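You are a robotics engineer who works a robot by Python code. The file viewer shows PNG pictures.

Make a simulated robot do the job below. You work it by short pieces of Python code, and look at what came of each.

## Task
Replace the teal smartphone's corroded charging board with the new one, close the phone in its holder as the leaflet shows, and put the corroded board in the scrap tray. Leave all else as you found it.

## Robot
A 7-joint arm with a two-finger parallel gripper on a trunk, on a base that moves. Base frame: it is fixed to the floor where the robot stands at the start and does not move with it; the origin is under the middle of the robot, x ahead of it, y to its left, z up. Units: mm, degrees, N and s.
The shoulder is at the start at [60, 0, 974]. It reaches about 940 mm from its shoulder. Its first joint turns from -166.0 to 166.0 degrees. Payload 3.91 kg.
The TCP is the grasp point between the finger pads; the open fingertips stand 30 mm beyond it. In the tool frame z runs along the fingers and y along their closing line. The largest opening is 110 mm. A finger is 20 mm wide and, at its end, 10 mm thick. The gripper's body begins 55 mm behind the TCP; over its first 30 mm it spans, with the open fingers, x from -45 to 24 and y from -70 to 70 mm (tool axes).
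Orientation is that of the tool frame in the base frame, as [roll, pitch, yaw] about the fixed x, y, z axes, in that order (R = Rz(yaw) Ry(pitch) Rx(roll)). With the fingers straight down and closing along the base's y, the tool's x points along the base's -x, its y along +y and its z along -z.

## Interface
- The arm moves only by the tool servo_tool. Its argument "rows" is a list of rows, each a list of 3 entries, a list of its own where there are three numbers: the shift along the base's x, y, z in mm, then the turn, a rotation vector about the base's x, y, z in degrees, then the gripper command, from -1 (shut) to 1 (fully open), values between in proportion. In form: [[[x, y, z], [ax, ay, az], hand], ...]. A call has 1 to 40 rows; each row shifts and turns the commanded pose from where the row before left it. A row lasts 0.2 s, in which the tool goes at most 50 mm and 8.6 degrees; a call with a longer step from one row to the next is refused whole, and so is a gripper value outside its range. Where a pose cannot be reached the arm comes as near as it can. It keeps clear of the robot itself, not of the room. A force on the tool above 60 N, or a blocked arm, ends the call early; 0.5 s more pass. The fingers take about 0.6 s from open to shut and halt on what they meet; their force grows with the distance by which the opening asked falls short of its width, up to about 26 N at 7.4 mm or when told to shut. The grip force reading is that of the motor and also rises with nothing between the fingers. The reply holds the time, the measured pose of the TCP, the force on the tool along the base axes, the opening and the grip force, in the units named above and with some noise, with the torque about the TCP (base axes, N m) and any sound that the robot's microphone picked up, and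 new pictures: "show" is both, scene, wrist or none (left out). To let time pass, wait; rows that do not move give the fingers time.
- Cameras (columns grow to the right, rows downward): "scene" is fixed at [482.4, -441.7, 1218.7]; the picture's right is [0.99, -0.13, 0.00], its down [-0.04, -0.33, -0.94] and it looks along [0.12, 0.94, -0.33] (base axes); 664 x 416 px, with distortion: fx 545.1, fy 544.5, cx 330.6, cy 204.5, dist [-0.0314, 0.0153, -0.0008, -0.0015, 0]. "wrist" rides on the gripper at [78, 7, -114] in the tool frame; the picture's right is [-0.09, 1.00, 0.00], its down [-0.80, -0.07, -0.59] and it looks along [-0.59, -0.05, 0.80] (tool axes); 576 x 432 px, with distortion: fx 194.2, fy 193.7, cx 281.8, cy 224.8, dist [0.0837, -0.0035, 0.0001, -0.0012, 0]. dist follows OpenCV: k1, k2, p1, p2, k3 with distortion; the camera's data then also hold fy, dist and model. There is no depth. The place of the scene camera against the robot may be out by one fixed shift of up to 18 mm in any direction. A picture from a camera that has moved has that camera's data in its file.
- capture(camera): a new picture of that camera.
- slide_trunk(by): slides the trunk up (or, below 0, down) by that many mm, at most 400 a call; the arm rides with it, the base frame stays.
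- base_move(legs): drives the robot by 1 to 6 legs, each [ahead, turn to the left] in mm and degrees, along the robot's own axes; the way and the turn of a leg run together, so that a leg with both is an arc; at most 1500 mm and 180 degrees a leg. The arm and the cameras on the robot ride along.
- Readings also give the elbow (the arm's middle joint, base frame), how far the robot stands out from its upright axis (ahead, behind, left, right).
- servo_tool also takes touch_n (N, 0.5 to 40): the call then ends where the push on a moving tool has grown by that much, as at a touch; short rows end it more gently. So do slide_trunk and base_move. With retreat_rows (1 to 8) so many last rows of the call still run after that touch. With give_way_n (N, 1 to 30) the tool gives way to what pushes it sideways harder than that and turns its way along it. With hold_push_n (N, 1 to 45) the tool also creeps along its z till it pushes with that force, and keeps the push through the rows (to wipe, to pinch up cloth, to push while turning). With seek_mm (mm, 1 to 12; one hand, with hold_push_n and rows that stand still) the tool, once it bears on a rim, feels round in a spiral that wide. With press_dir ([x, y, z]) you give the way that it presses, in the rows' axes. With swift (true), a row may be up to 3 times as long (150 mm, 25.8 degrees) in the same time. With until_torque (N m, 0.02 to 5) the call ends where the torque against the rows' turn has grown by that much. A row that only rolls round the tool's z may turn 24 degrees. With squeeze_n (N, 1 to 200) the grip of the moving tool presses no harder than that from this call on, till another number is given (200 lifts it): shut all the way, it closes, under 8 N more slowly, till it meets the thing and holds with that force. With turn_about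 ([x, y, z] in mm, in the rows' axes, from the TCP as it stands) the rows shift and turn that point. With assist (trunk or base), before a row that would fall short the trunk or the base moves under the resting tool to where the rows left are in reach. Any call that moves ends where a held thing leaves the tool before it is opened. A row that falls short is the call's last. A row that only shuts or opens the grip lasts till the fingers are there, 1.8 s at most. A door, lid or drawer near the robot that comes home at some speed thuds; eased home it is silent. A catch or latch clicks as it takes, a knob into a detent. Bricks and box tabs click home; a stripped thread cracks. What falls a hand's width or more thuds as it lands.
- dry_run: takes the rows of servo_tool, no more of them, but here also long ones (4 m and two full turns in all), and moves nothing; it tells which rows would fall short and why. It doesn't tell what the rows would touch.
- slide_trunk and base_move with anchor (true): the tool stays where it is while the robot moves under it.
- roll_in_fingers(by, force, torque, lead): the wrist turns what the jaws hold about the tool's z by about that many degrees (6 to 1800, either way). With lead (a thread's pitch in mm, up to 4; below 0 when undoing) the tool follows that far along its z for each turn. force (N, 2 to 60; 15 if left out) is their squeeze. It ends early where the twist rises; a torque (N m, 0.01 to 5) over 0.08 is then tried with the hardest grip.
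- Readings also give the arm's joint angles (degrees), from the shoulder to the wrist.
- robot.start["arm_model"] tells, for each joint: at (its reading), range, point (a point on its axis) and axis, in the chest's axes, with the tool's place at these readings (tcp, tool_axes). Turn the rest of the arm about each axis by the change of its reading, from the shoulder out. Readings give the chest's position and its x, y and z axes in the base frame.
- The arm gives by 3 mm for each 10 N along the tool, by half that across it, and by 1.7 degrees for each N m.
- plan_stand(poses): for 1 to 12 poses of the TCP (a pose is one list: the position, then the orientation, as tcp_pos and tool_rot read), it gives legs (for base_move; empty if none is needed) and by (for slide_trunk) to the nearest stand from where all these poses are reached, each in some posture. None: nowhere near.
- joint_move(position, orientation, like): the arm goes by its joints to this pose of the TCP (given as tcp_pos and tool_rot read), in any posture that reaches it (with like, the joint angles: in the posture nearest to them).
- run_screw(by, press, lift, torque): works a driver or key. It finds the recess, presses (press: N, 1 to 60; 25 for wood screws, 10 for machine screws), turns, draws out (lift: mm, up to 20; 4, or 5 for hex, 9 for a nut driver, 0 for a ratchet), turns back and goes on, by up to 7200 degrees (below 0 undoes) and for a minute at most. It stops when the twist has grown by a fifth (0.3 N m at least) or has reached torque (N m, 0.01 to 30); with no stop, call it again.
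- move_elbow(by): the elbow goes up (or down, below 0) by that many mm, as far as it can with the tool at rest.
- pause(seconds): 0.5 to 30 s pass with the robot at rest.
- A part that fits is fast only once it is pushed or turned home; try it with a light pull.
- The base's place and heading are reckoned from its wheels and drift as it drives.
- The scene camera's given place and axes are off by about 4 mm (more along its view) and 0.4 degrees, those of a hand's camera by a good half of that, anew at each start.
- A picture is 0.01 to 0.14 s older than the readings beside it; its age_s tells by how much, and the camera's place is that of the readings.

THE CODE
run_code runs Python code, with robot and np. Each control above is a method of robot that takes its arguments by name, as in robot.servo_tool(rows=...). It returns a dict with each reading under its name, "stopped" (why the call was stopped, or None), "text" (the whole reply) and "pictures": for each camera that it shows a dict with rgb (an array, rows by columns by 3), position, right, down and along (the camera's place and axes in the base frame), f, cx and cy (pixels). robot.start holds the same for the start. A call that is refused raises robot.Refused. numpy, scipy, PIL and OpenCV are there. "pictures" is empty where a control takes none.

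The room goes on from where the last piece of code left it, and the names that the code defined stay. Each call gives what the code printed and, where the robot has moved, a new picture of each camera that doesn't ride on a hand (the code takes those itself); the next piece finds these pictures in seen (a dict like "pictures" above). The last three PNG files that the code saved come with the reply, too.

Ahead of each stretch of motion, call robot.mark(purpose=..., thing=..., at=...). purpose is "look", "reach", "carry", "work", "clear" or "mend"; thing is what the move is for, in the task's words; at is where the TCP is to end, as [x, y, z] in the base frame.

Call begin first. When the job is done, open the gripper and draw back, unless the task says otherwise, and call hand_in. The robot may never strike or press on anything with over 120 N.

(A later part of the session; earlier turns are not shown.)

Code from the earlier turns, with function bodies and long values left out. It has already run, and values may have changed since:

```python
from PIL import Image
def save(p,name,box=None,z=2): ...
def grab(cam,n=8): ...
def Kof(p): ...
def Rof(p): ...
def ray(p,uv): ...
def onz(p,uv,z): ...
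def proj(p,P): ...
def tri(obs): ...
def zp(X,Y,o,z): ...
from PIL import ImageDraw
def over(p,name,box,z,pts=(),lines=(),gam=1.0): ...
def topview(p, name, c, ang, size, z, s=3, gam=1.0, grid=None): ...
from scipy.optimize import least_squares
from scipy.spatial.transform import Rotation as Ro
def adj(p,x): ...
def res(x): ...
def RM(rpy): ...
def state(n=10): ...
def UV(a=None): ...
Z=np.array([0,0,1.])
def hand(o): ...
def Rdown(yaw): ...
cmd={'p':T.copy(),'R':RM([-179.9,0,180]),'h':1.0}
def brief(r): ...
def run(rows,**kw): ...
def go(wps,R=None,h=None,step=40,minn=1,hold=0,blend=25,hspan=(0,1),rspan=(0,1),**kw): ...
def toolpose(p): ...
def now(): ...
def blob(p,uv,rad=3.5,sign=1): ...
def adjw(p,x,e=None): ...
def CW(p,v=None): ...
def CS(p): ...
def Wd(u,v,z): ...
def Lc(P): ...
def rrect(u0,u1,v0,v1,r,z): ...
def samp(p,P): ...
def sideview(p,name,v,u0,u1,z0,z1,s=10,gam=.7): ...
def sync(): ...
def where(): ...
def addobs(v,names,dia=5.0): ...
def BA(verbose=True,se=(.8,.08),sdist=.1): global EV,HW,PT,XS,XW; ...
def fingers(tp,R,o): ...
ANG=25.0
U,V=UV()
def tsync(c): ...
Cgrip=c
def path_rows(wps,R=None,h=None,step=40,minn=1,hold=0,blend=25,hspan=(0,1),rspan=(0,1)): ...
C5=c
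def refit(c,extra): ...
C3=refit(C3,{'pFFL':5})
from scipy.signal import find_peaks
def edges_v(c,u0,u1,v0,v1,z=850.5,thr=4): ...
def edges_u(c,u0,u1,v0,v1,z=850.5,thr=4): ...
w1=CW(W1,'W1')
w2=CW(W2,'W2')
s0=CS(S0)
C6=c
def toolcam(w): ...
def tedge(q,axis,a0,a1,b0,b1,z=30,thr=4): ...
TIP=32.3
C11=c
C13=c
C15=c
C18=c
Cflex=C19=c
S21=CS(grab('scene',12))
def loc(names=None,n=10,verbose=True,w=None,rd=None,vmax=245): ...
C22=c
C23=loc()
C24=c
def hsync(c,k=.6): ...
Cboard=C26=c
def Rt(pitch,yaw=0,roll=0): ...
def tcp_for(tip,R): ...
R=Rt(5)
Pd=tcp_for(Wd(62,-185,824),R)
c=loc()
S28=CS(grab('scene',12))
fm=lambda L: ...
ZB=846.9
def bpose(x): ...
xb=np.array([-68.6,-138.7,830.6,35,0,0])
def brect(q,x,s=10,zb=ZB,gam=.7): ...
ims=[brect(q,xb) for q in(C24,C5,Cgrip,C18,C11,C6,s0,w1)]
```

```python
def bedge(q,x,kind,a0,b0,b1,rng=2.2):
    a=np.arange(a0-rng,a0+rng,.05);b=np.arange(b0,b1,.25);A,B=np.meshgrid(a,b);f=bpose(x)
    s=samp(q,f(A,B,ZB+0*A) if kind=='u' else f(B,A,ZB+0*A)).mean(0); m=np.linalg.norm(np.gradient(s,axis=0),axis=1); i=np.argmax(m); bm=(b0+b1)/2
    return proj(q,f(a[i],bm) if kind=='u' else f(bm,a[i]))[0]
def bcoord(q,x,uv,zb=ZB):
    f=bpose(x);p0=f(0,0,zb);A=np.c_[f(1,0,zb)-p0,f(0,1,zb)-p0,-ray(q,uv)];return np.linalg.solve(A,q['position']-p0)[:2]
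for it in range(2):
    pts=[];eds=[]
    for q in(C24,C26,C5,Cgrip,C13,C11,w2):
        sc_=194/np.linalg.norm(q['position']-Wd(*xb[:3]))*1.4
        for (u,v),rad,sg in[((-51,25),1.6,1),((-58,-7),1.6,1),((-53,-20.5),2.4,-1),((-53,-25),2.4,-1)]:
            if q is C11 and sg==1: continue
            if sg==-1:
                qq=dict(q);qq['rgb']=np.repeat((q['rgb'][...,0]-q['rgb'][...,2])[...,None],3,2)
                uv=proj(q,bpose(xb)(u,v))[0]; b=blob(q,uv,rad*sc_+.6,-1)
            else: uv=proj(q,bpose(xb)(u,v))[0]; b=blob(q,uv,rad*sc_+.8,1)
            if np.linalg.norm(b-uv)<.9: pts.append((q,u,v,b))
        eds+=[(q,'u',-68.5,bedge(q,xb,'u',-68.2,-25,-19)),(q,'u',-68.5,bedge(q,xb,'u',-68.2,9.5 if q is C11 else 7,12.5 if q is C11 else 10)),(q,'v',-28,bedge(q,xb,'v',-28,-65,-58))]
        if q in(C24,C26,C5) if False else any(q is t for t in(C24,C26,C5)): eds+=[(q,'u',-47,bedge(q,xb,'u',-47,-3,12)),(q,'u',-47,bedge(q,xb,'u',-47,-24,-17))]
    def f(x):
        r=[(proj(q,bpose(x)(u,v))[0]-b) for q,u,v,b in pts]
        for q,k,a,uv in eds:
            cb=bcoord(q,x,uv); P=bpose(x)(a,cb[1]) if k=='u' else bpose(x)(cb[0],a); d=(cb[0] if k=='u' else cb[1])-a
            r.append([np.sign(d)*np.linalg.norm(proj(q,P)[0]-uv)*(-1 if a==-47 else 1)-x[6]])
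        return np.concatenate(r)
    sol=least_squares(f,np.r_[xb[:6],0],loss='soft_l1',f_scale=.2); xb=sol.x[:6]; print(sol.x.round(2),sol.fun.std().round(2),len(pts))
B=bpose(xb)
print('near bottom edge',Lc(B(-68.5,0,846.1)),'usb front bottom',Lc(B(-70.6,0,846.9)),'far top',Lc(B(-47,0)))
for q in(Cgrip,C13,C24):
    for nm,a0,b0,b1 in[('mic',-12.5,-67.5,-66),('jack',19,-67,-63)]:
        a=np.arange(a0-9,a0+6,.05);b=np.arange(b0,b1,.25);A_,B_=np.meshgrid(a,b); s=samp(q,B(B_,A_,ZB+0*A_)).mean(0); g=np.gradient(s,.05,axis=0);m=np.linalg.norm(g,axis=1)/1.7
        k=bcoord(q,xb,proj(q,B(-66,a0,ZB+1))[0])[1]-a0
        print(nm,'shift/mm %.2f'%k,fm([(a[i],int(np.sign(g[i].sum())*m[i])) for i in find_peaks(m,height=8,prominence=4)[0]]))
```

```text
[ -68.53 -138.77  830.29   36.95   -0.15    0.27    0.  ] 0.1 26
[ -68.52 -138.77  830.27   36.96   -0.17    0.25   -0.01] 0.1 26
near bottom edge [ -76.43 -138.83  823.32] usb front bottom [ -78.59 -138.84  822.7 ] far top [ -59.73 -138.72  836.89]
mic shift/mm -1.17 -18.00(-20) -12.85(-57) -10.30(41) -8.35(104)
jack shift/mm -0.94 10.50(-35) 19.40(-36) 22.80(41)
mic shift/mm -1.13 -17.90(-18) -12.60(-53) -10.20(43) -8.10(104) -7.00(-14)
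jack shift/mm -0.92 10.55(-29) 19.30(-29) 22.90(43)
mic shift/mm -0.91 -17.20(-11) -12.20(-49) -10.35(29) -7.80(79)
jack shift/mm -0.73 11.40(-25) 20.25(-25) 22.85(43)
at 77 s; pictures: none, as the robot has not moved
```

```python
xb[4]=-.08; B=bpose(xb)
RN=Rt(43,.2); CORN=np.array([9.35,0,TIP]); PN=B(-70.0,4.4,847.23)-RN.as_matrix()@CORN; zt=RN.as_matrix()[:,2]
print(Lc(PN))
tsync(c)
robot.mark(purpose='clear',thing='corroded charging board',at=list(Wd(57,-184,900)))
rows=path_rows([Wd(56,-184,906),PN-48*zt,PN-7*zt],RN,hand(46),step=32,rspan=(.14,.82),blend=20); d=robot.dry_run(rows=rows); print(len(rows),d['text'])
assert d['text'].startswith('every')
r=run([[[0,0,0],[0,0,0],hand(46)]],squeeze_n=200)
robot.mark(purpose='reach',thing='new charging board',at=list(PN))
r=run(rows); c=loc(vmax=255); C29=c
def inboard(c):
    P=c['tp']+c['R']@CORN; p0=B(0,0,ZB); A=np.c_[B(1,0,ZB)-p0,B(0,1,ZB)-p0,B(0,0,ZB+1)-p0]; print('corner in board coords',(np.linalg.solve(A,P-p0)+[0,0,ZB]).round(2),'world z',P[2].round(2))
inboard(c)
ol=[B(np.array([-68.5,-47,-47,-68.5,-68.5]),np.array([-28,-28,28,28,-28]),np.full(5,ZB))]
over(c,'a.png',(0,0,576,290),2.6,pts=list(PT.values()))
over(c,'b.png',(220,160,350,260),9,gam=.65,lines=ol)
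S=CS(grab('scene',8)); over(S,'c.png',(340,280,450,370),12,gam=.7,lines=fingers(c['tp'],c['R'],46))
```

```text
[ -93.52 -134.48  853.31]
14 every row is in reach
cmd [757.48 145.37 856.49] [ 179.86    5.07 -155.33]
t 77.9 pos [756.7, 145.9, 855.7] rot [179.9, 5.0, -155.4] F [0.3, -0.4, -0.4] M [0.0, 0.01, 0.03] open 46.1 gf 0.1 stop None
  > mean force: [-0.06, 0.4, 0.31]
  > joints allow a turn about the tool's z of: [200.0, -170.0]
cmd [593.69 123.98 858.43] [ 180.    43.  -154.8]
t 81.0 pos [593.6, 123.6, 857.5] rot [179.7, 42.8, -154.8] F [0.2, 0.8, 0.5] M [0.03, 0.01, -0.01] open 46.1 gf 0.0 stop None
  > joints allow a turn about the tool's z of: [310.0, -290.0]
TRUE uvz [ -99.84 -135.29  856.32] rot [  0.26 -42.83   0.23] read [ -98.23 -135.7   858.1 ] ['bNL', 'bNR', 'fNL', 'fNR'] rms 0.08
corner in board coords [-73.35   3.72 853.46] world z 826.28
at 81 s; pictures: scene, a.png, b.png, c.png
```

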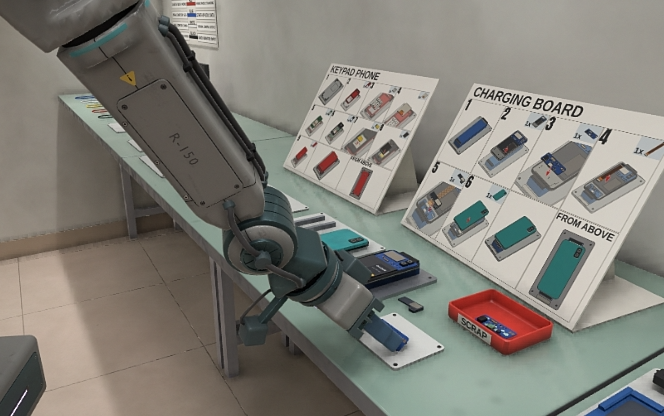

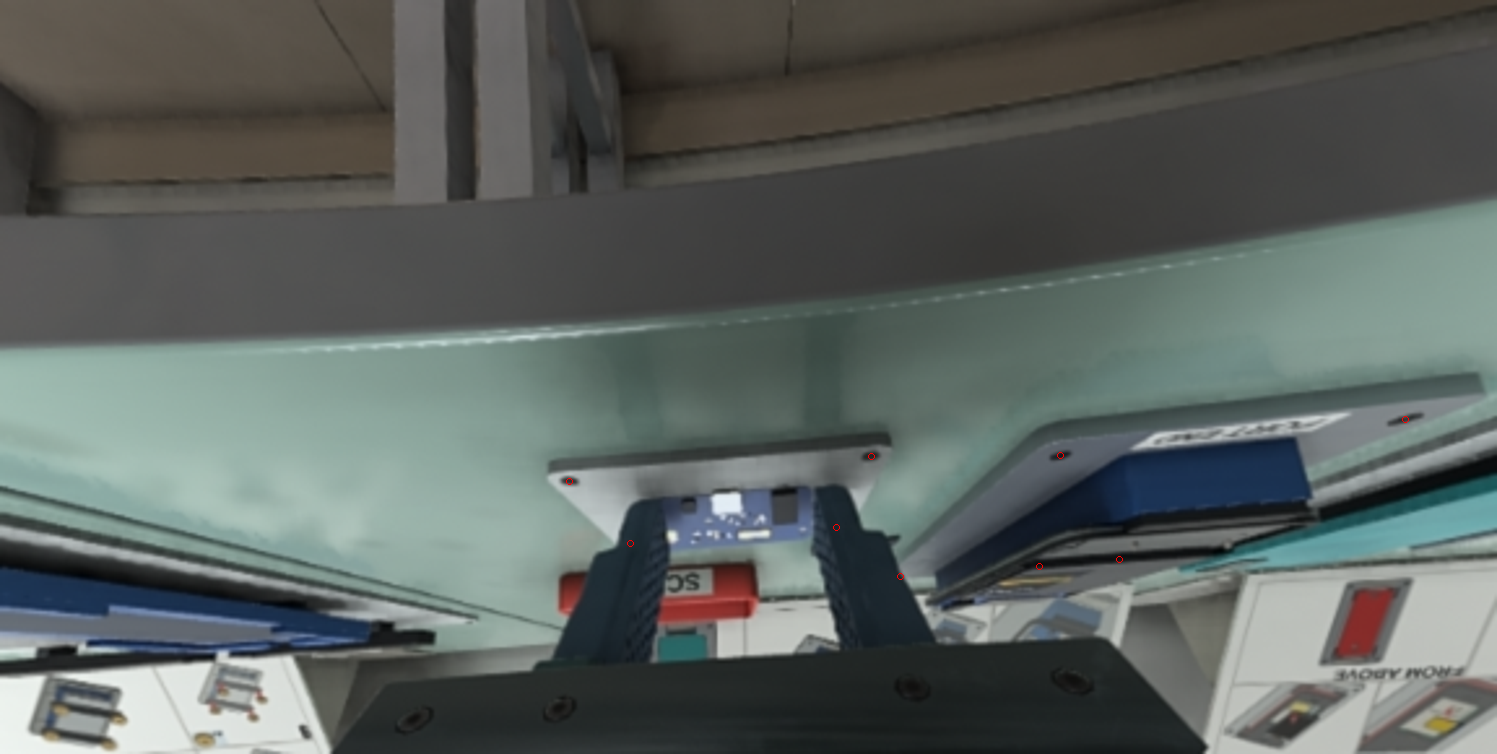

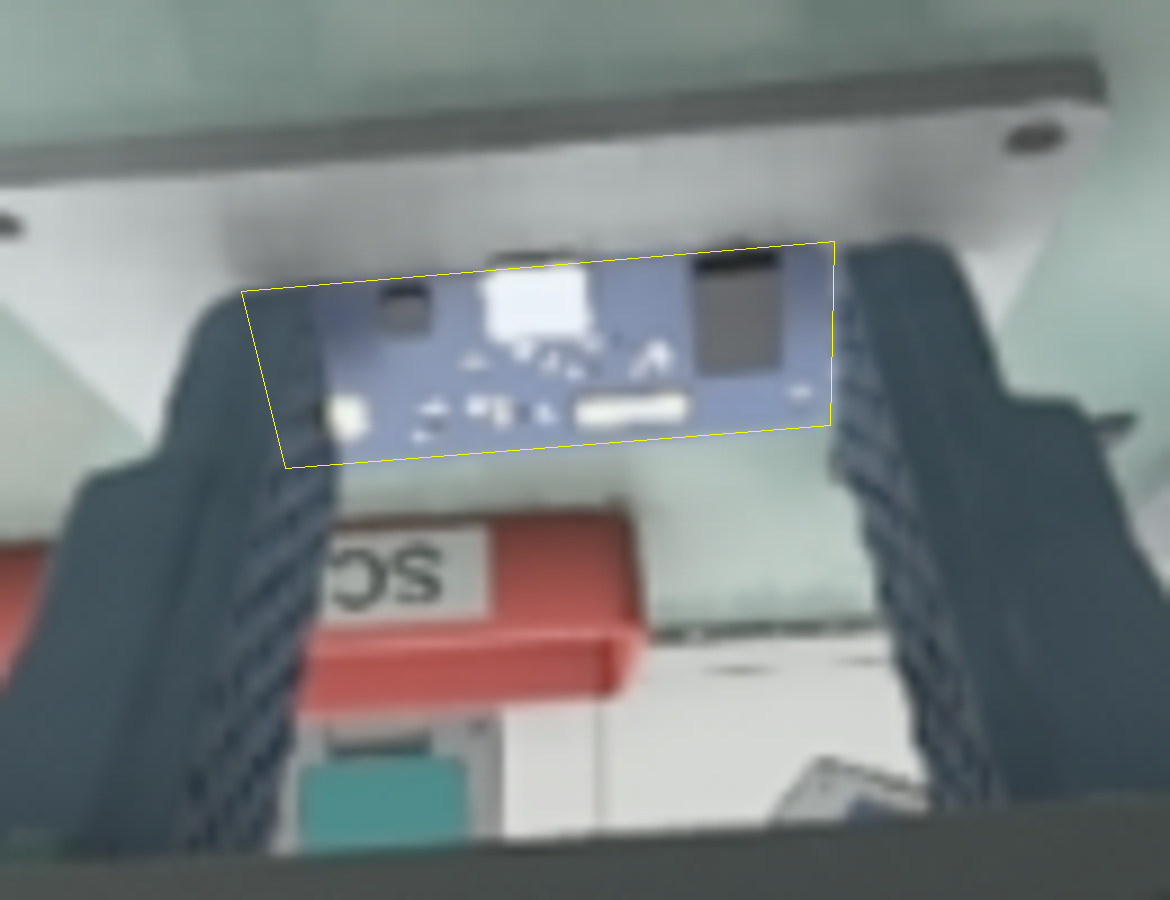

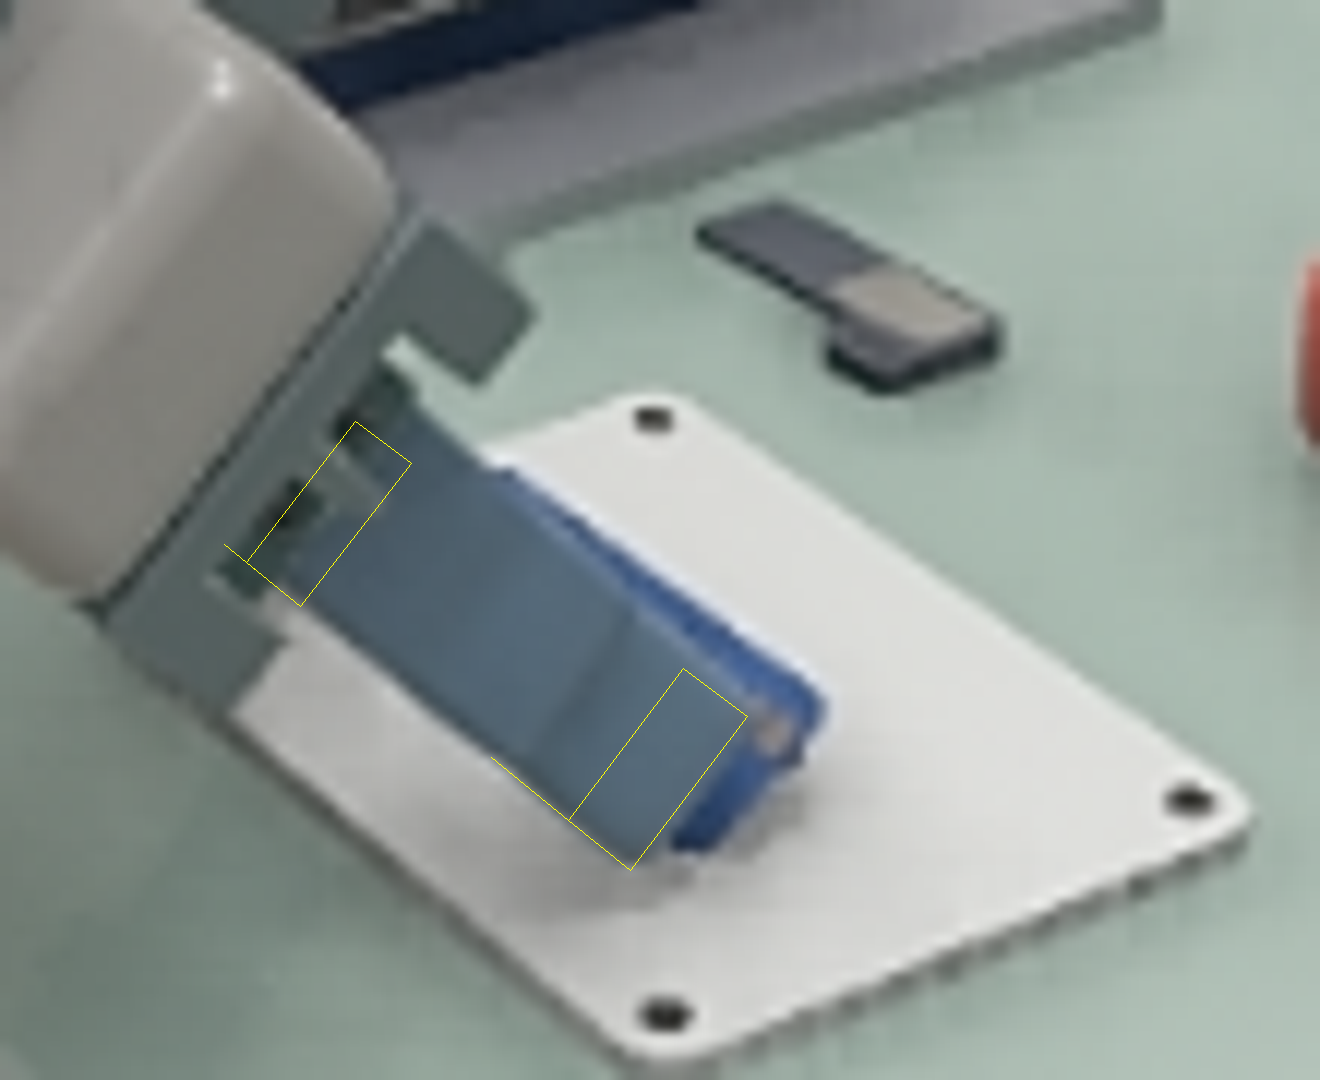

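```python
hsync(c,.6)
r=go([PN-.7*U+.6*Z],RN,step=1.2,touch_n=2.5,hold=2); c=loc(names=['bNL','bNR','fNL','fNR']); inboard(c); C30=c
over(c,'b.png',(220,160,350,260),9,gam=.65,lines=ol)
```

```text
cmd [597.37 125.72 853.91] [ 180.    43.  -154.8]
t 82.6 pos [597.6, 125.3, 854.2] rot [-180.0, 43.2, -154.6] F [-1.0, 0.2, -0.9] M [0.01, 0.04, 0.0] open 46.1 gf 0.0 stop None
  > mean force: [0.12, 0.07, 0.55]
  > joints allow a turn about the tool's z of: [310.0, -290.0]
TRUE uvz [ -94.78 -135.26  853.95] rot [ -0.01 -43.3    0.34] read [ -93.89 -135.85  854.8 ] ['bNL', 'bNR', 'fNL', 'fNR'] rms 0.08
corner in board coords [-70.46   3.58 848.47] world z 824.03
at 83 s; pictures: scene, b.png
```

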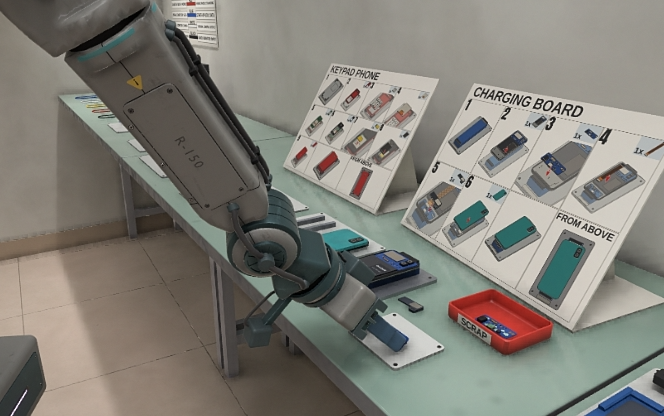

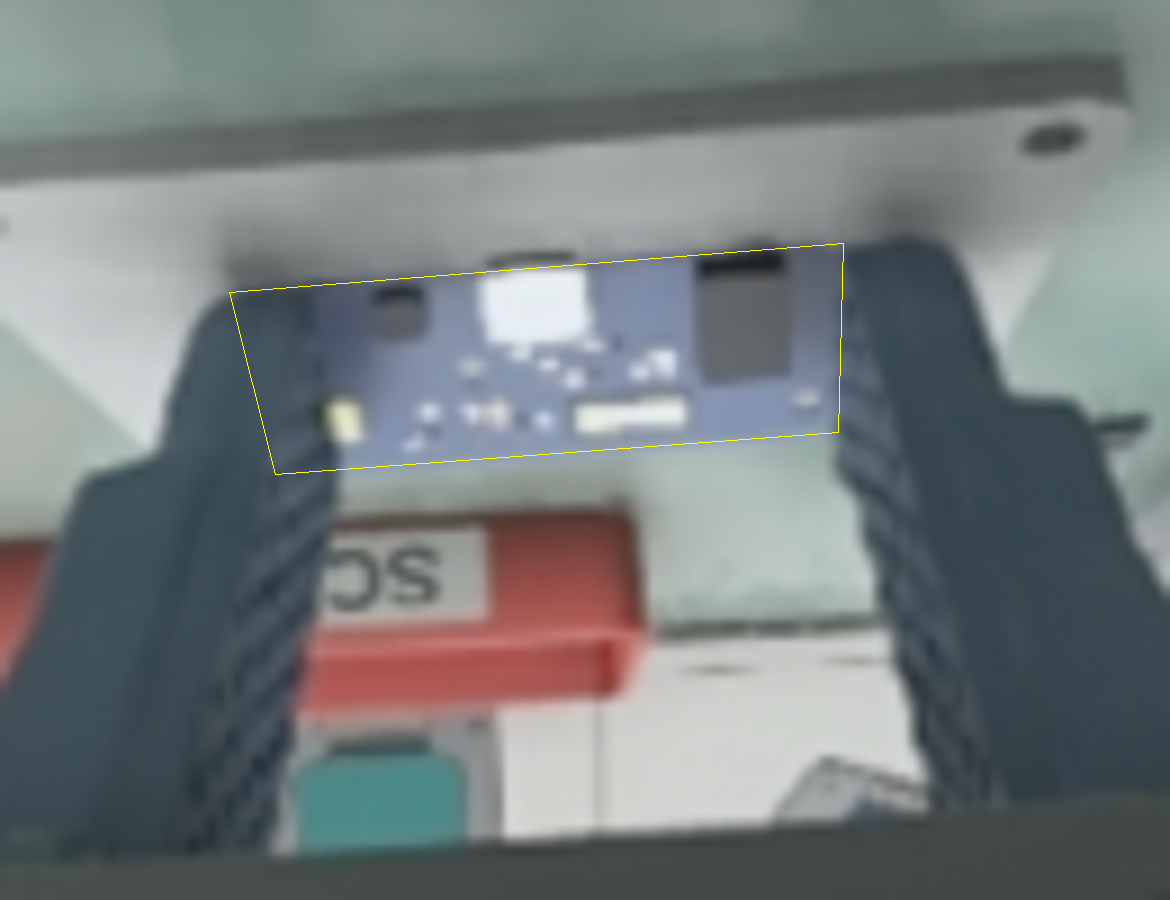

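```python
r=run([[list(1.0*U+.7*V-.55*Z),[0,0,0],cmd['h']]]+[[[0,0,0],[0,0,0],cmd['h']]]*2); c=loc(names=['bNL','bNR','fNL','fNR']); inboard(c); C31=c
over(c,'b.png',(220,160,350,260),9,gam=.65,lines=ol)
```

```text
cmd [597.99 126.78 853.36] [ 180.    43.  -154.8]
t 83.3 pos [598.5, 127.1, 852.9] rot [-180.0, 43.2, -154.6] F [0.4, 0.1, -0.3] M [-0.02, 0.02, -0.02] open 46.1 gf 0.0 stop None
  > mean force: [-0.06, 0.08, -0.2]
  > joints allow a turn about the tool's z of: [310.0, -290.0]
TRUE uvz [ -94.2  -134.36  852.8 ] rot [ -0.   -43.21   0.3 ] read [ -92.31 -134.6   853.5 ] ['bNL', 'bNR', 'fNL', 'fNR'] rms 0.08
corner in board coords [-70.73   4.48 847.21] world z 822.86
at 83 s; pictures: scene, b.png
```

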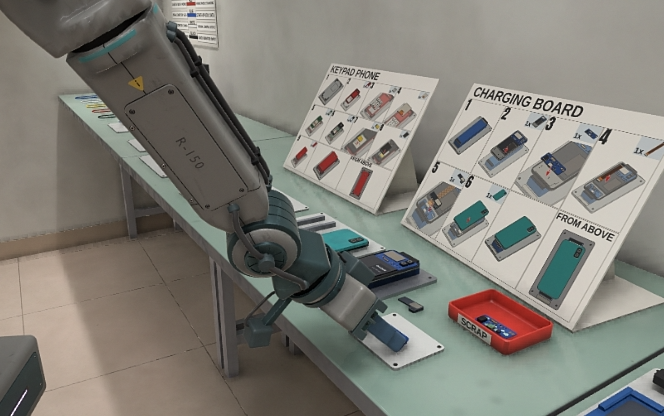

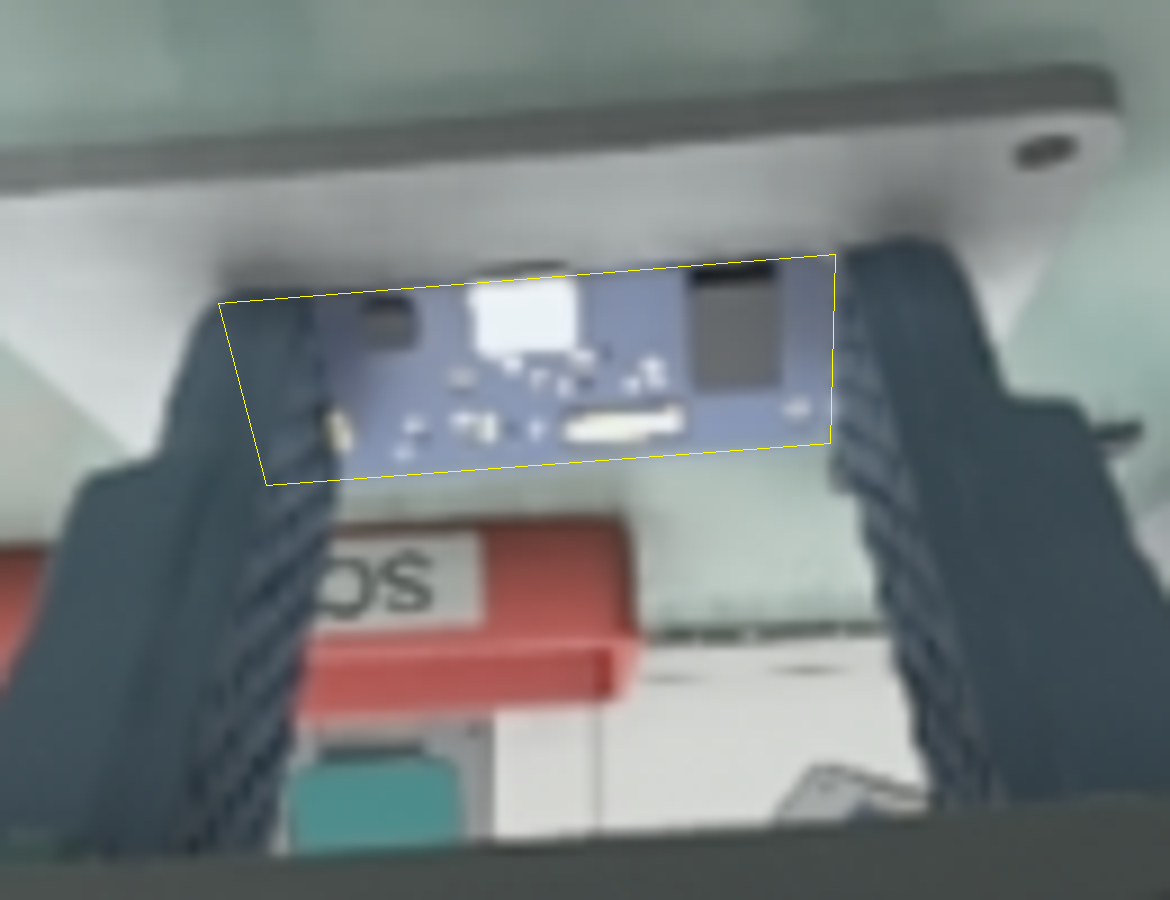

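```python
r=run([[[0,0,0],[0,0,0],hand(30)]]*3,squeeze_n=7); c=loc(names=['bNL','bNR','fNL','fNR']); inboard(c); C32=c
over(c,'b.png',(220,160,350,260),9,gam=.65,lines=ol)
```

```text
cmd [597.99 126.78 853.36] [ 180.    43.  -154.8]
t 84.9 pos [598.6, 127.2, 852.8] rot [-179.9, 43.2, -154.6] F [0.8, -0.3, 0.8] M [-0.01, 0.0, -0.04] open 37.6 gf 7.2 stop None
  > mean force: [-0.23, -0.17, 0.17]
  > joints allow a turn about the tool's z of: [310.0, -290.0]
TRUE uvz [ -93.98 -134.26  852.62] rot [ -0.02 -43.21   0.3 ] read [ -92.18 -134.55  853.4 ] ['bNL', 'bNR', 'fNL', 'fNR'] rms 0.08
corner in board coords [-70.67   4.57 846.93] world z 822.67
at 85 s; pictures: scene, b.png
```

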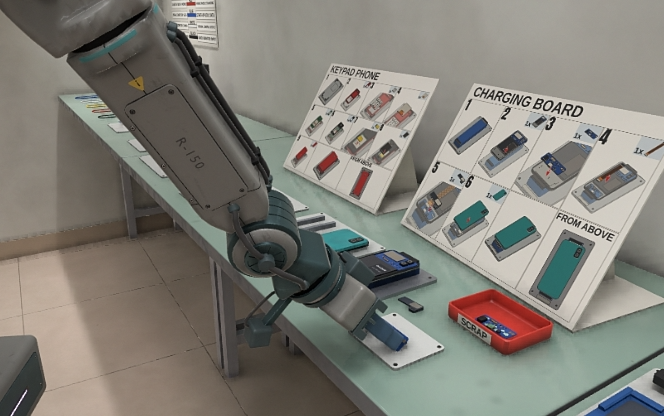

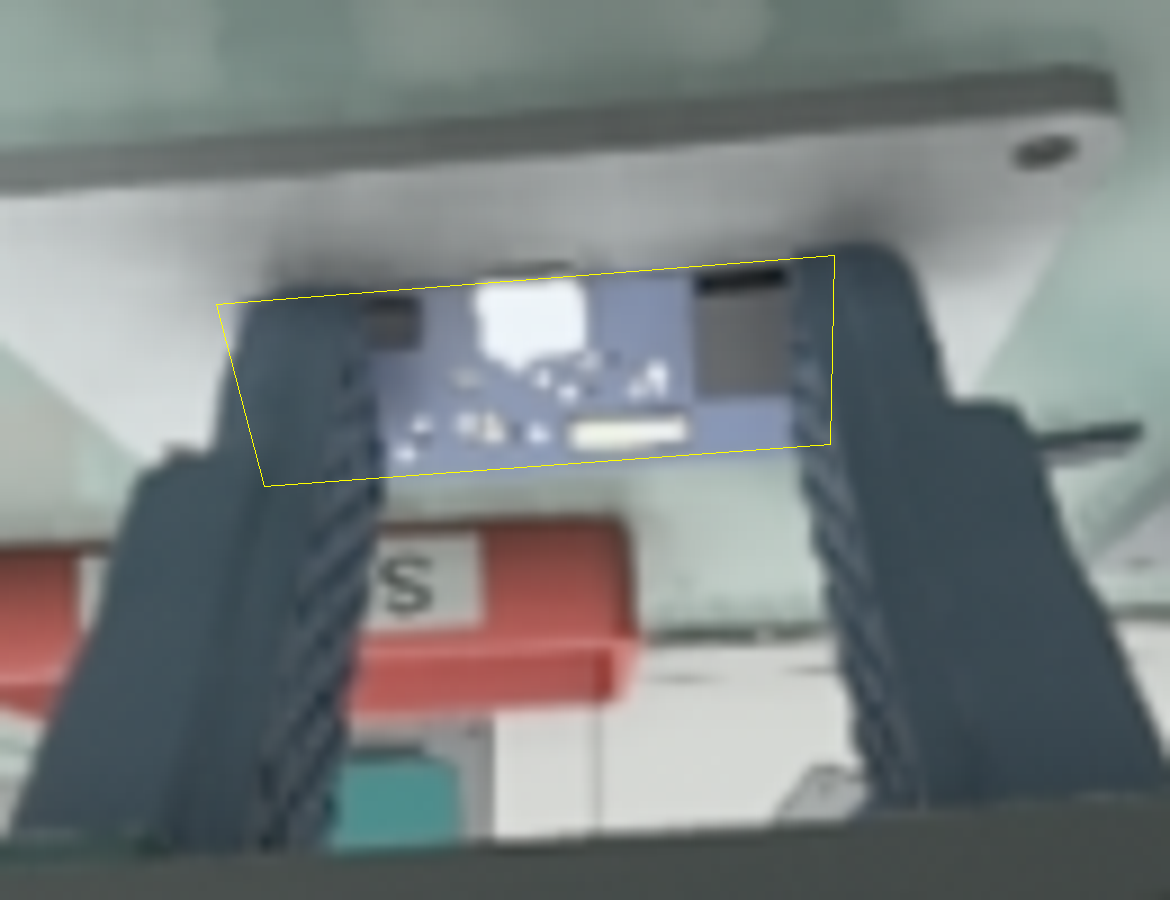

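```python
def frame(f):
    p0=f(-58,0,ZB); return p0,np.c_[f(-57,0,ZB)-p0,f(-58,1,ZB)-p0,f(-58,0,ZB+1)-p0]
M0=np.c_[U,V,Z]
def target_from(c,f):
    p0,A=frame(f); D=M0@A.T; return Wd(-58,0,ZB)+D@(c['tp']-p0),Ro.from_matrix(D@c['R'])
xg=xb+[.1,.4,.1,0,0,0]
PB,RB=target_from(C32,bpose(xg)); print(Lc(PB))
robot.mark(purpose='carry',thing='new charging board',at=list(PB))
cmd['p']=c['tp']+.5*U+.3*Z; cmd['R']=Ro.from_matrix(c['R'])
rows=[[[0,0,0],[0,0,0],hand(30)]]+path_rows([c['tp']-8*U+48*Z,PB+24*Z,PB+9*Z],RB,step=24,rspan=(.15,.85),blend=18)
r=run(rows,squeeze_n=18); c=loc(); C33=c
over(c,'b.png',(220,160,350,260),9,gam=.65)
S33=CS(grab('scene',12)); over(S33,'c.png',(300,235,410,305),12,gam=.6)
```

```text
[-65.03   4.19 880.04]
cmd [565.22 263.73 889.04] [-179.97    6.24 -154.96]
t 88.2 pos [566.1, 265.9, 888.5] rot [-179.9, 5.7, -154.8] F [0.0, 0.1, 0.2] M [0.02, -0.01, -0.03] open 37.3 gf 16.8 stop None
  > joints allow a turn about the tool's z of: [210.0, -220.0]
TRUE uvz [-63.48   5.47 889.09] rot [-0.04 -5.77  0.19] read [-63.02   4.89 889.1 ] ['bFL', 'bFR', 'bNL', 'bNR', 'fNL', 'fNR', 'kF', 'pFFL', 'pNR'] rms 0.05
at 88 s; pictures: scene, b.png, c.png
```

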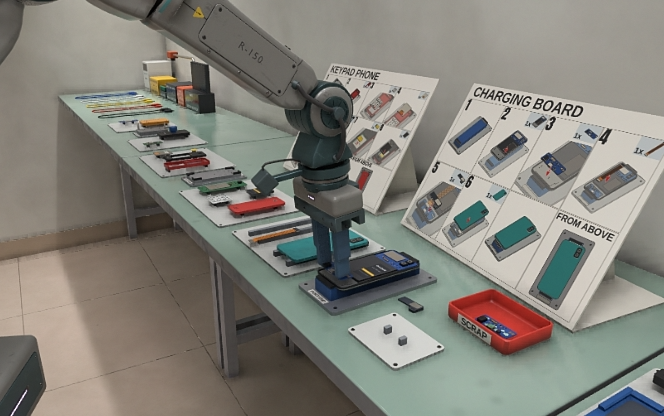

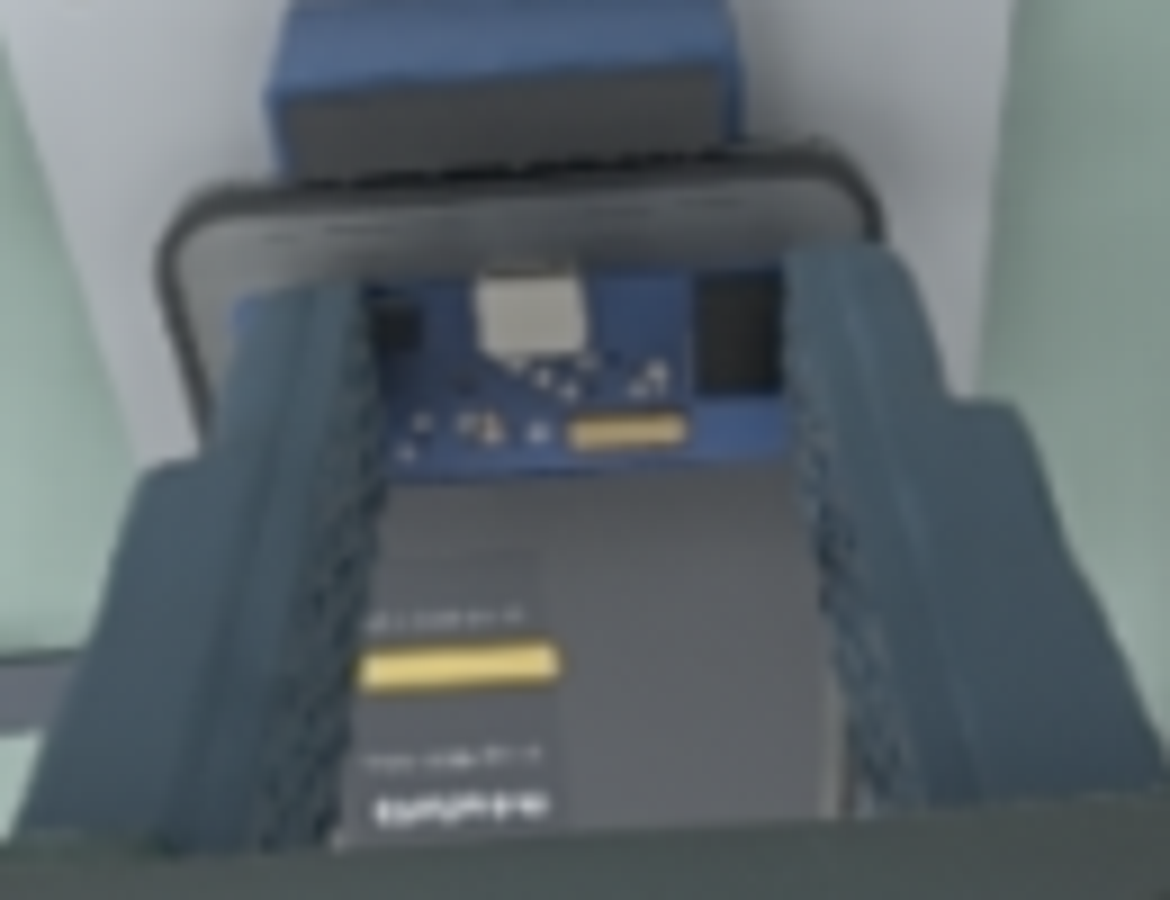

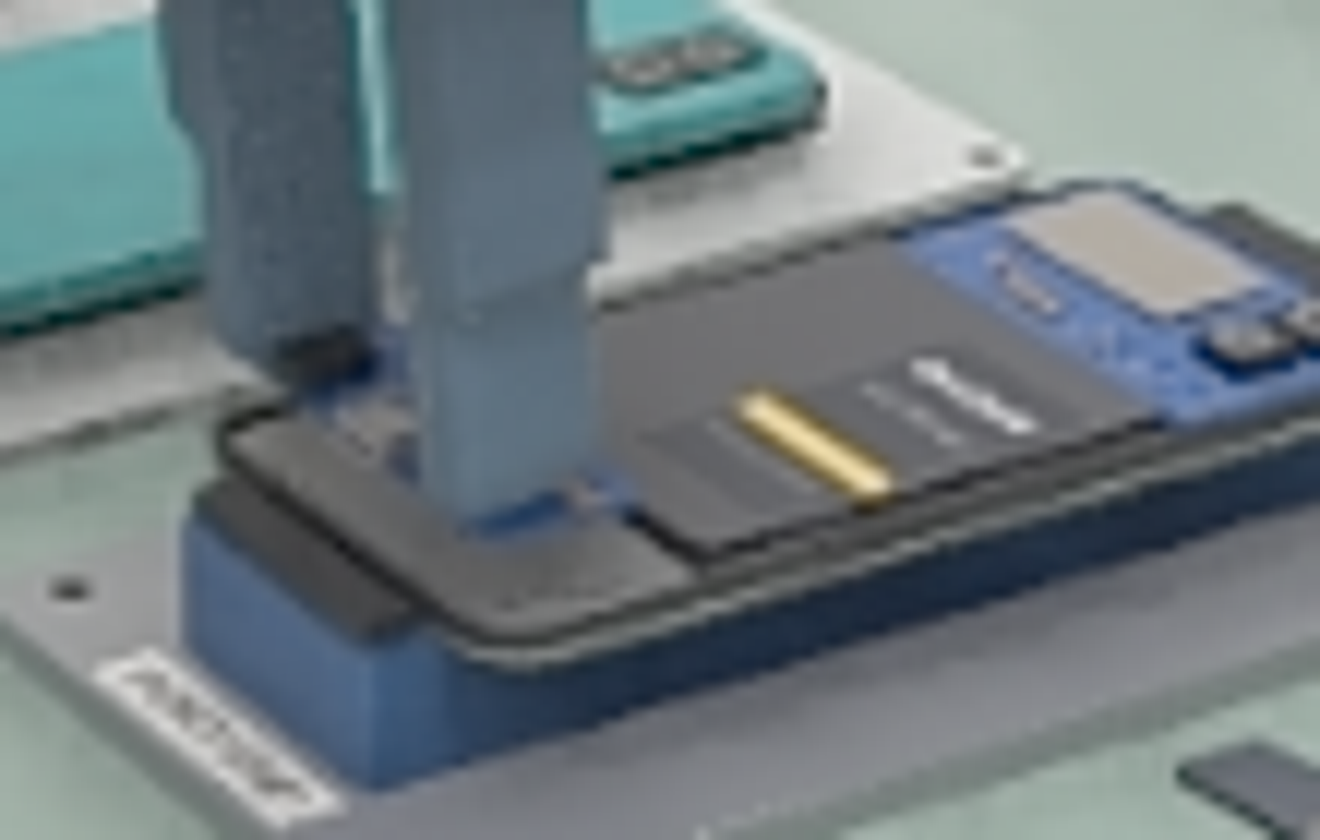

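```python
from scipy.ndimage import gaussian_filter
def patches(L,st=.4):
    out=[]
    for u0,u1,v0,v1,z in L:
        a,b=np.meshgrid(np.arange(u0,u1,st),np.arange(v0,v1,st)); out.append((a,b,z+0*a))
    return out
def nrm(a): a=gaussian_filter(a,(1,1,0)); a=a-a.mean((0,1)); return a/np.sqrt((a**2).mean())
def align(qref,fref,q,mk,x0,sig,L):
    PP=patches(L); ref=[nrm(samp(qref,fref(*p))) for p in PP]
    def f(d):
        g=mk(x0+d); return np.concatenate([(nrm(samp(q,g(*p)))-r_).ravel()*.5 for p,r_ in zip(PP,ref)]+[d/sig])
    sol=least_squares(lambda d:f(d-10),np.full(len(x0),10.),diff_step=.003); d=sol.x-10
    print('delta',d.round(2),'resid',(sol.fun[:-len(x0)].std()*2).round(2)); return x0+d
def held(c,Pt,Rt_):  # part frame when the hand's seated pose is Pt,Rt_
    D=c['R']@Rt_.as_matrix().T
    def mk(x):
        g=bpose(np.r_[np.array([-58,0,ZB])+x[:3],x[3:]]); return lambda a,b,z: c['tp']+(g(a,b,z)-Pt)@D.T
    return mk
ident=bpose(np.array([-58,0,ZB,0,0,0]))
LB=[(-54.5,-48.5,-15,0.5,847.2),(-55.5,-48.5,0.5,15.5,847.7),(-59,-55,7,13,847.2),(-60,-54.5,12.5,22,850.9)]
sig=np.array([1,1,.25,.4,.5,.7])
d1=align(C26,ident,C33,held(C33,PB,RB),np.zeros(6),sig,LB[:3])
d2=align(C24,ident,C33,held(C33,PB,RB),np.zeros(6),sig,LB[:3])
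d3=align(C31,B,C32,held(C32,PB,RB),np.zeros(6),sig,LB+[(-69,-62,-13.5,-8,849.3),(-69.5,-64,-6.5,6.5,850),(-68,-60,12.5,18,850.9)])
```

```text
delta [ 0.22 -0.28 -0.    0.07  0.11 -0.24] resid 0.32
delta [ 0.17  0.03 -0.02  0.07  0.51 -0.65] resid 0.4
delta [ 0.44  0.1  -0.18  0.22  0.55 -1.04] resid 0.25
at 88 s; pictures: none, as the robot has not moved
```

```python
PB,RB=target_from(C33,held(C33,PB,RB)(np.array([.25,-.05,-.05,.1,.3,-.5]))); print(Lc(PB))
def off(c,Pt,Rt_,pt=(-55,9,ZB)):
    D=c['R']@Rt_.as_matrix().T; P=c['tp']+D@(Wd(*pt)-Pt); d=P-Wd(*pt); rv=Ro.from_matrix(D).as_rotvec(degrees=True)
    print('part off seat uvz',(d@M0).round(2),'rot',(rv@M0).round(2)); return d,rv
hsync(c,.6)
r=go([PB+5*Z,PB+3.8*Z],RB,step=1.3,blend=.5,hold=1); c=loc(); d,rv=off(c,PB,RB)
```

```text
[-65.26   4.35 880.08]
cmd [564.95 263.78 883.88] [-179.67    6.14 -154.43]
t 89.7 pos [565.0, 264.3, 883.9] rot [-179.8, 6.0, -154.3] F [0.6, -0.4, 0.5] M [-0.01, -0.03, 0.02] open 37.3 gf 17.0 stop None
  > joints allow a turn about the tool's z of: [210.0, -220.0]
TRUE uvz [-64.9    3.87 885.34] rot [-0.33 -6.21  0.72] read [-64.69   3.9  884.5 ] ['bFL', 'bFR', 'bNL', 'bNR', 'fNL', 'fNR', 'pFFL', 'pNR'] rms 0.06
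part off seat uvz [ 0.38 -0.48  5.27] rot [-0.04 -0.07  0.16]
at 90 s; pictures: scene
```

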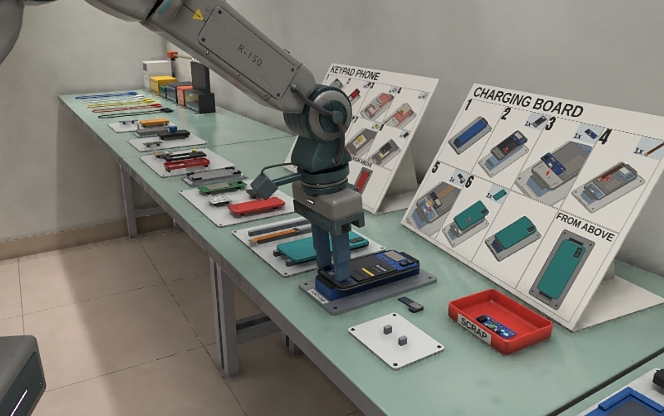

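```python
tsync(c)
r=go([PB+3.5*Z,PB-1.2*Z],RB,step=.8,blend=.5,touch_n=3,hold=2); c=loc(); d,rv=off(c,PB,RB); C34=c
over(c,'b.png',(220,160,350,260),9,gam=.65,lines=[rrect(-68.5,-47,-28,28,3,ZB)])
```

```text
cmd [564.95 263.78 878.88] [-179.67    6.14 -154.43]
t 92.0 pos [565.3, 264.7, 879.6] rot [-179.7, 6.2, -154.8] F [-0.4, 0.3, 2.4] M [0.02, 0.04, 0.01] open 37.3 gf 17.6 stop None
  > mean force: [0.01, -1.08, 2.42]
  > joints allow a turn about the tool's z of: [210.0, -220.0]
TRUE uvz [-65.33   4.61 880.3 ] rot [-0.33 -6.19  0.26] read [-64.25   4.14 880.2 ] ['bFL', 'bFR', 'bNL', 'bNR', 'fNL', 'fNR', 'pFFL', 'pNR'] rms 0.07
part off seat uvz [-0.02  0.2   0.23] rot [-0.01 -0.05 -0.3 ]
at 92 s; pictures: scene, b.png
```

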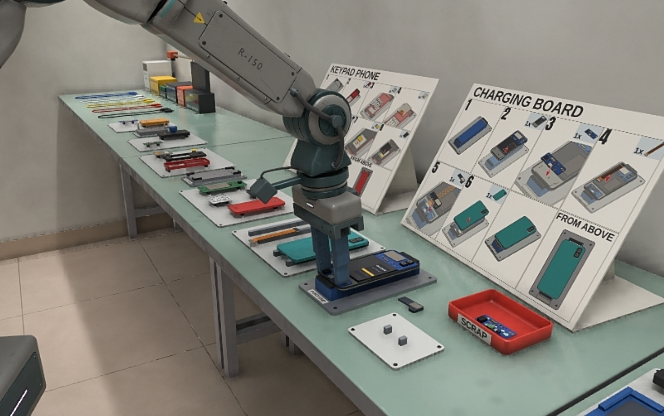

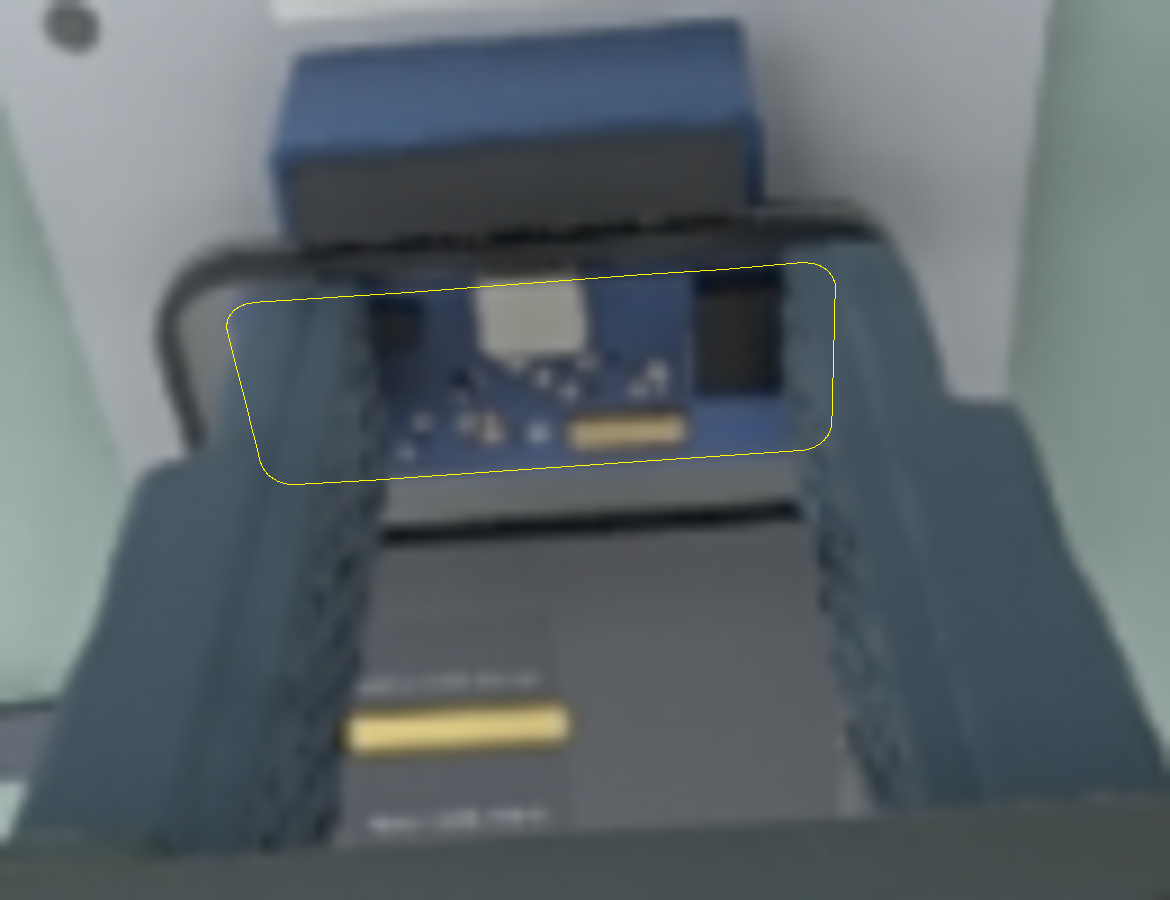

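```python
robot.mark(purpose='work',thing='new charging board',at=list(PB))
r=run([[[0,0,-.7],[0,0,0],cmd['h']]]*3+[[[0,0,0],[0,0,0],cmd['h']]]*2); c=loc(); d,rv=off(c,PB,RB); C35=c
```

```text
cmd [564.95 263.78 876.78] [-179.67    6.14 -154.43]
t 93.1 pos [565.3, 264.6, 879.5] rot [-179.9, 6.1, -154.7] F [-0.6, 0.3, 8.5] M [0.08, 0.11, 0.08] open 37.3 gf 17.2 stop None
  > mean force: [-0.56, -0.83, 8.85]
  > joints allow a turn about the tool's z of: [210.0, -220.0]
TRUE uvz [-65.36   4.55 880.12] rot [-0.17 -6.26  0.25] read [-64.29   4.05 880.1 ] ['bFL', 'bFR', 'bNL', 'bNR', 'fNL', 'fNR', 'pFFL', 'pNR'] rms 0.07
part off seat uvz [-0.    0.23  0.07] rot [ 0.15 -0.12 -0.3 ]
at 93 s; pictures: scene
```

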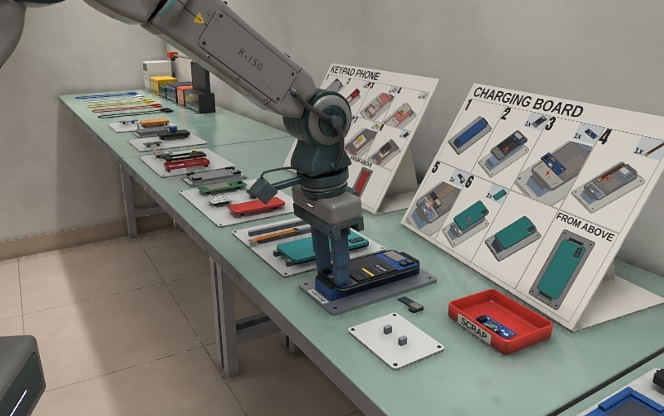

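```python
robot.mark(purpose='clear',thing='new charging board',at=list(PB+22*Z))
r=run([[[0,0,1.2],[0,0,0],cmd['h']],[[0,0,1.2],[0,0,0],cmd['h']],[[0,0,0],[0,0,0],hand(45)]],squeeze_n=200)
robot.mark(purpose='reach',thing='flex cable',at=list(Wd(-11,221,864.8)))
cmd['p']=PB-.4*Z
r=go([PB+25*Z,Wd(-11,221,900),Wd(-11,221,872)],Rdown(ANG-.2),hand(23),step=35,hspan=(.15,1),rspan=(.1,.85),blend=18); c=loc(); C36=c
over(c,'a.png',(0,0,576,290),2.6)
S36=CS(grab('scene',12))
ims=[brect(q,np.array([-58,0,ZB,0,0,0])) for q in(S21,S36)]
Image.fromarray(np.vstack(ims)).save('b.png')
def flexmeas(q,u,v,z):  # u: TCP u for the first grip; z: ribbon top
    print(' v near',fm(edges_v(q,u-68,u-58,v-9,v+9,z,15)),'| v far',fm(edges_v(q,u-12,u-2,v-8,v+8,z,12)),'| u conn',fm(edges_u(q,u-89,u-75,v-4,v+4,z-1.4,25)),'| u far',fm(edges_u(q,u-1,u+14,v-3,v+3,z+1.2,12)))
flexmeas(C19,30.4,8,849.7)
for q in(C22,C23,C36): flexmeas(q,-11.2,221.2,832.7)
```

```text
cmd [564.95 263.78 879.18] [-179.67    6.14 -154.43]
t 94.1 pos [565.6, 264.4, 879.6] rot [-179.6, 6.0, -154.9] F [2.3, -2.6, 4.3] M [0.01, 0.04, -0.02] open 44.5 gf 0.1 stop None
  > joints allow a turn about the tool's z of: [210.0, -220.0]
cmd [522.56 483.06 872.  ] [-180.     0.  -155.2]
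t 97.0 pos [521.4, 483.3, 872.5] rot [-179.9, 0.2, -155.3] F [-0.4, 0.2, 0.4] M [-0.01, 0.01, 0.01] open 23.0 gf 0.1 stop None
  > joints allow a turn about the tool's z of: [170.0, -210.0]
TRUE uvz [-10.86 219.82 871.63] rot [-0.02 -0.1  -0.3 ] read [-11.65 220.81 873.1 ] ['pFL', 'pNR'] rms 0.01
 v near 1.80(71) 14.10(-71) | v far 1.90(25) 14.00(-29) | u conn -57.50(-29) -56.80(30) -55.90(-49) -55.10(217) -47.80(-158) | u far 33.70(-17)
 v near 215.10(24) 227.40(-53) | v far 227.10(-24) | u conn -99.30(91) -96.70(89) -89.40(-170) | u far -8.00(-13) -0.10(16)
 v near 215.30(25) 227.40(-48) | v far 214.90(18) 227.30(-39) | u conn -99.30(101) -96.30(83) -89.20(-143) | u far -7.60(-19) 0.20(12)
 v near 215.20(23) 227.30(-52) | v far 214.90(-15) 227.20(-30) | u conn -99.30(97) -96.30(85) -89.20(-150) | u far -7.60(-23) 0.40(13)
at 97 s; pictures: scene, a.png, b.png
```

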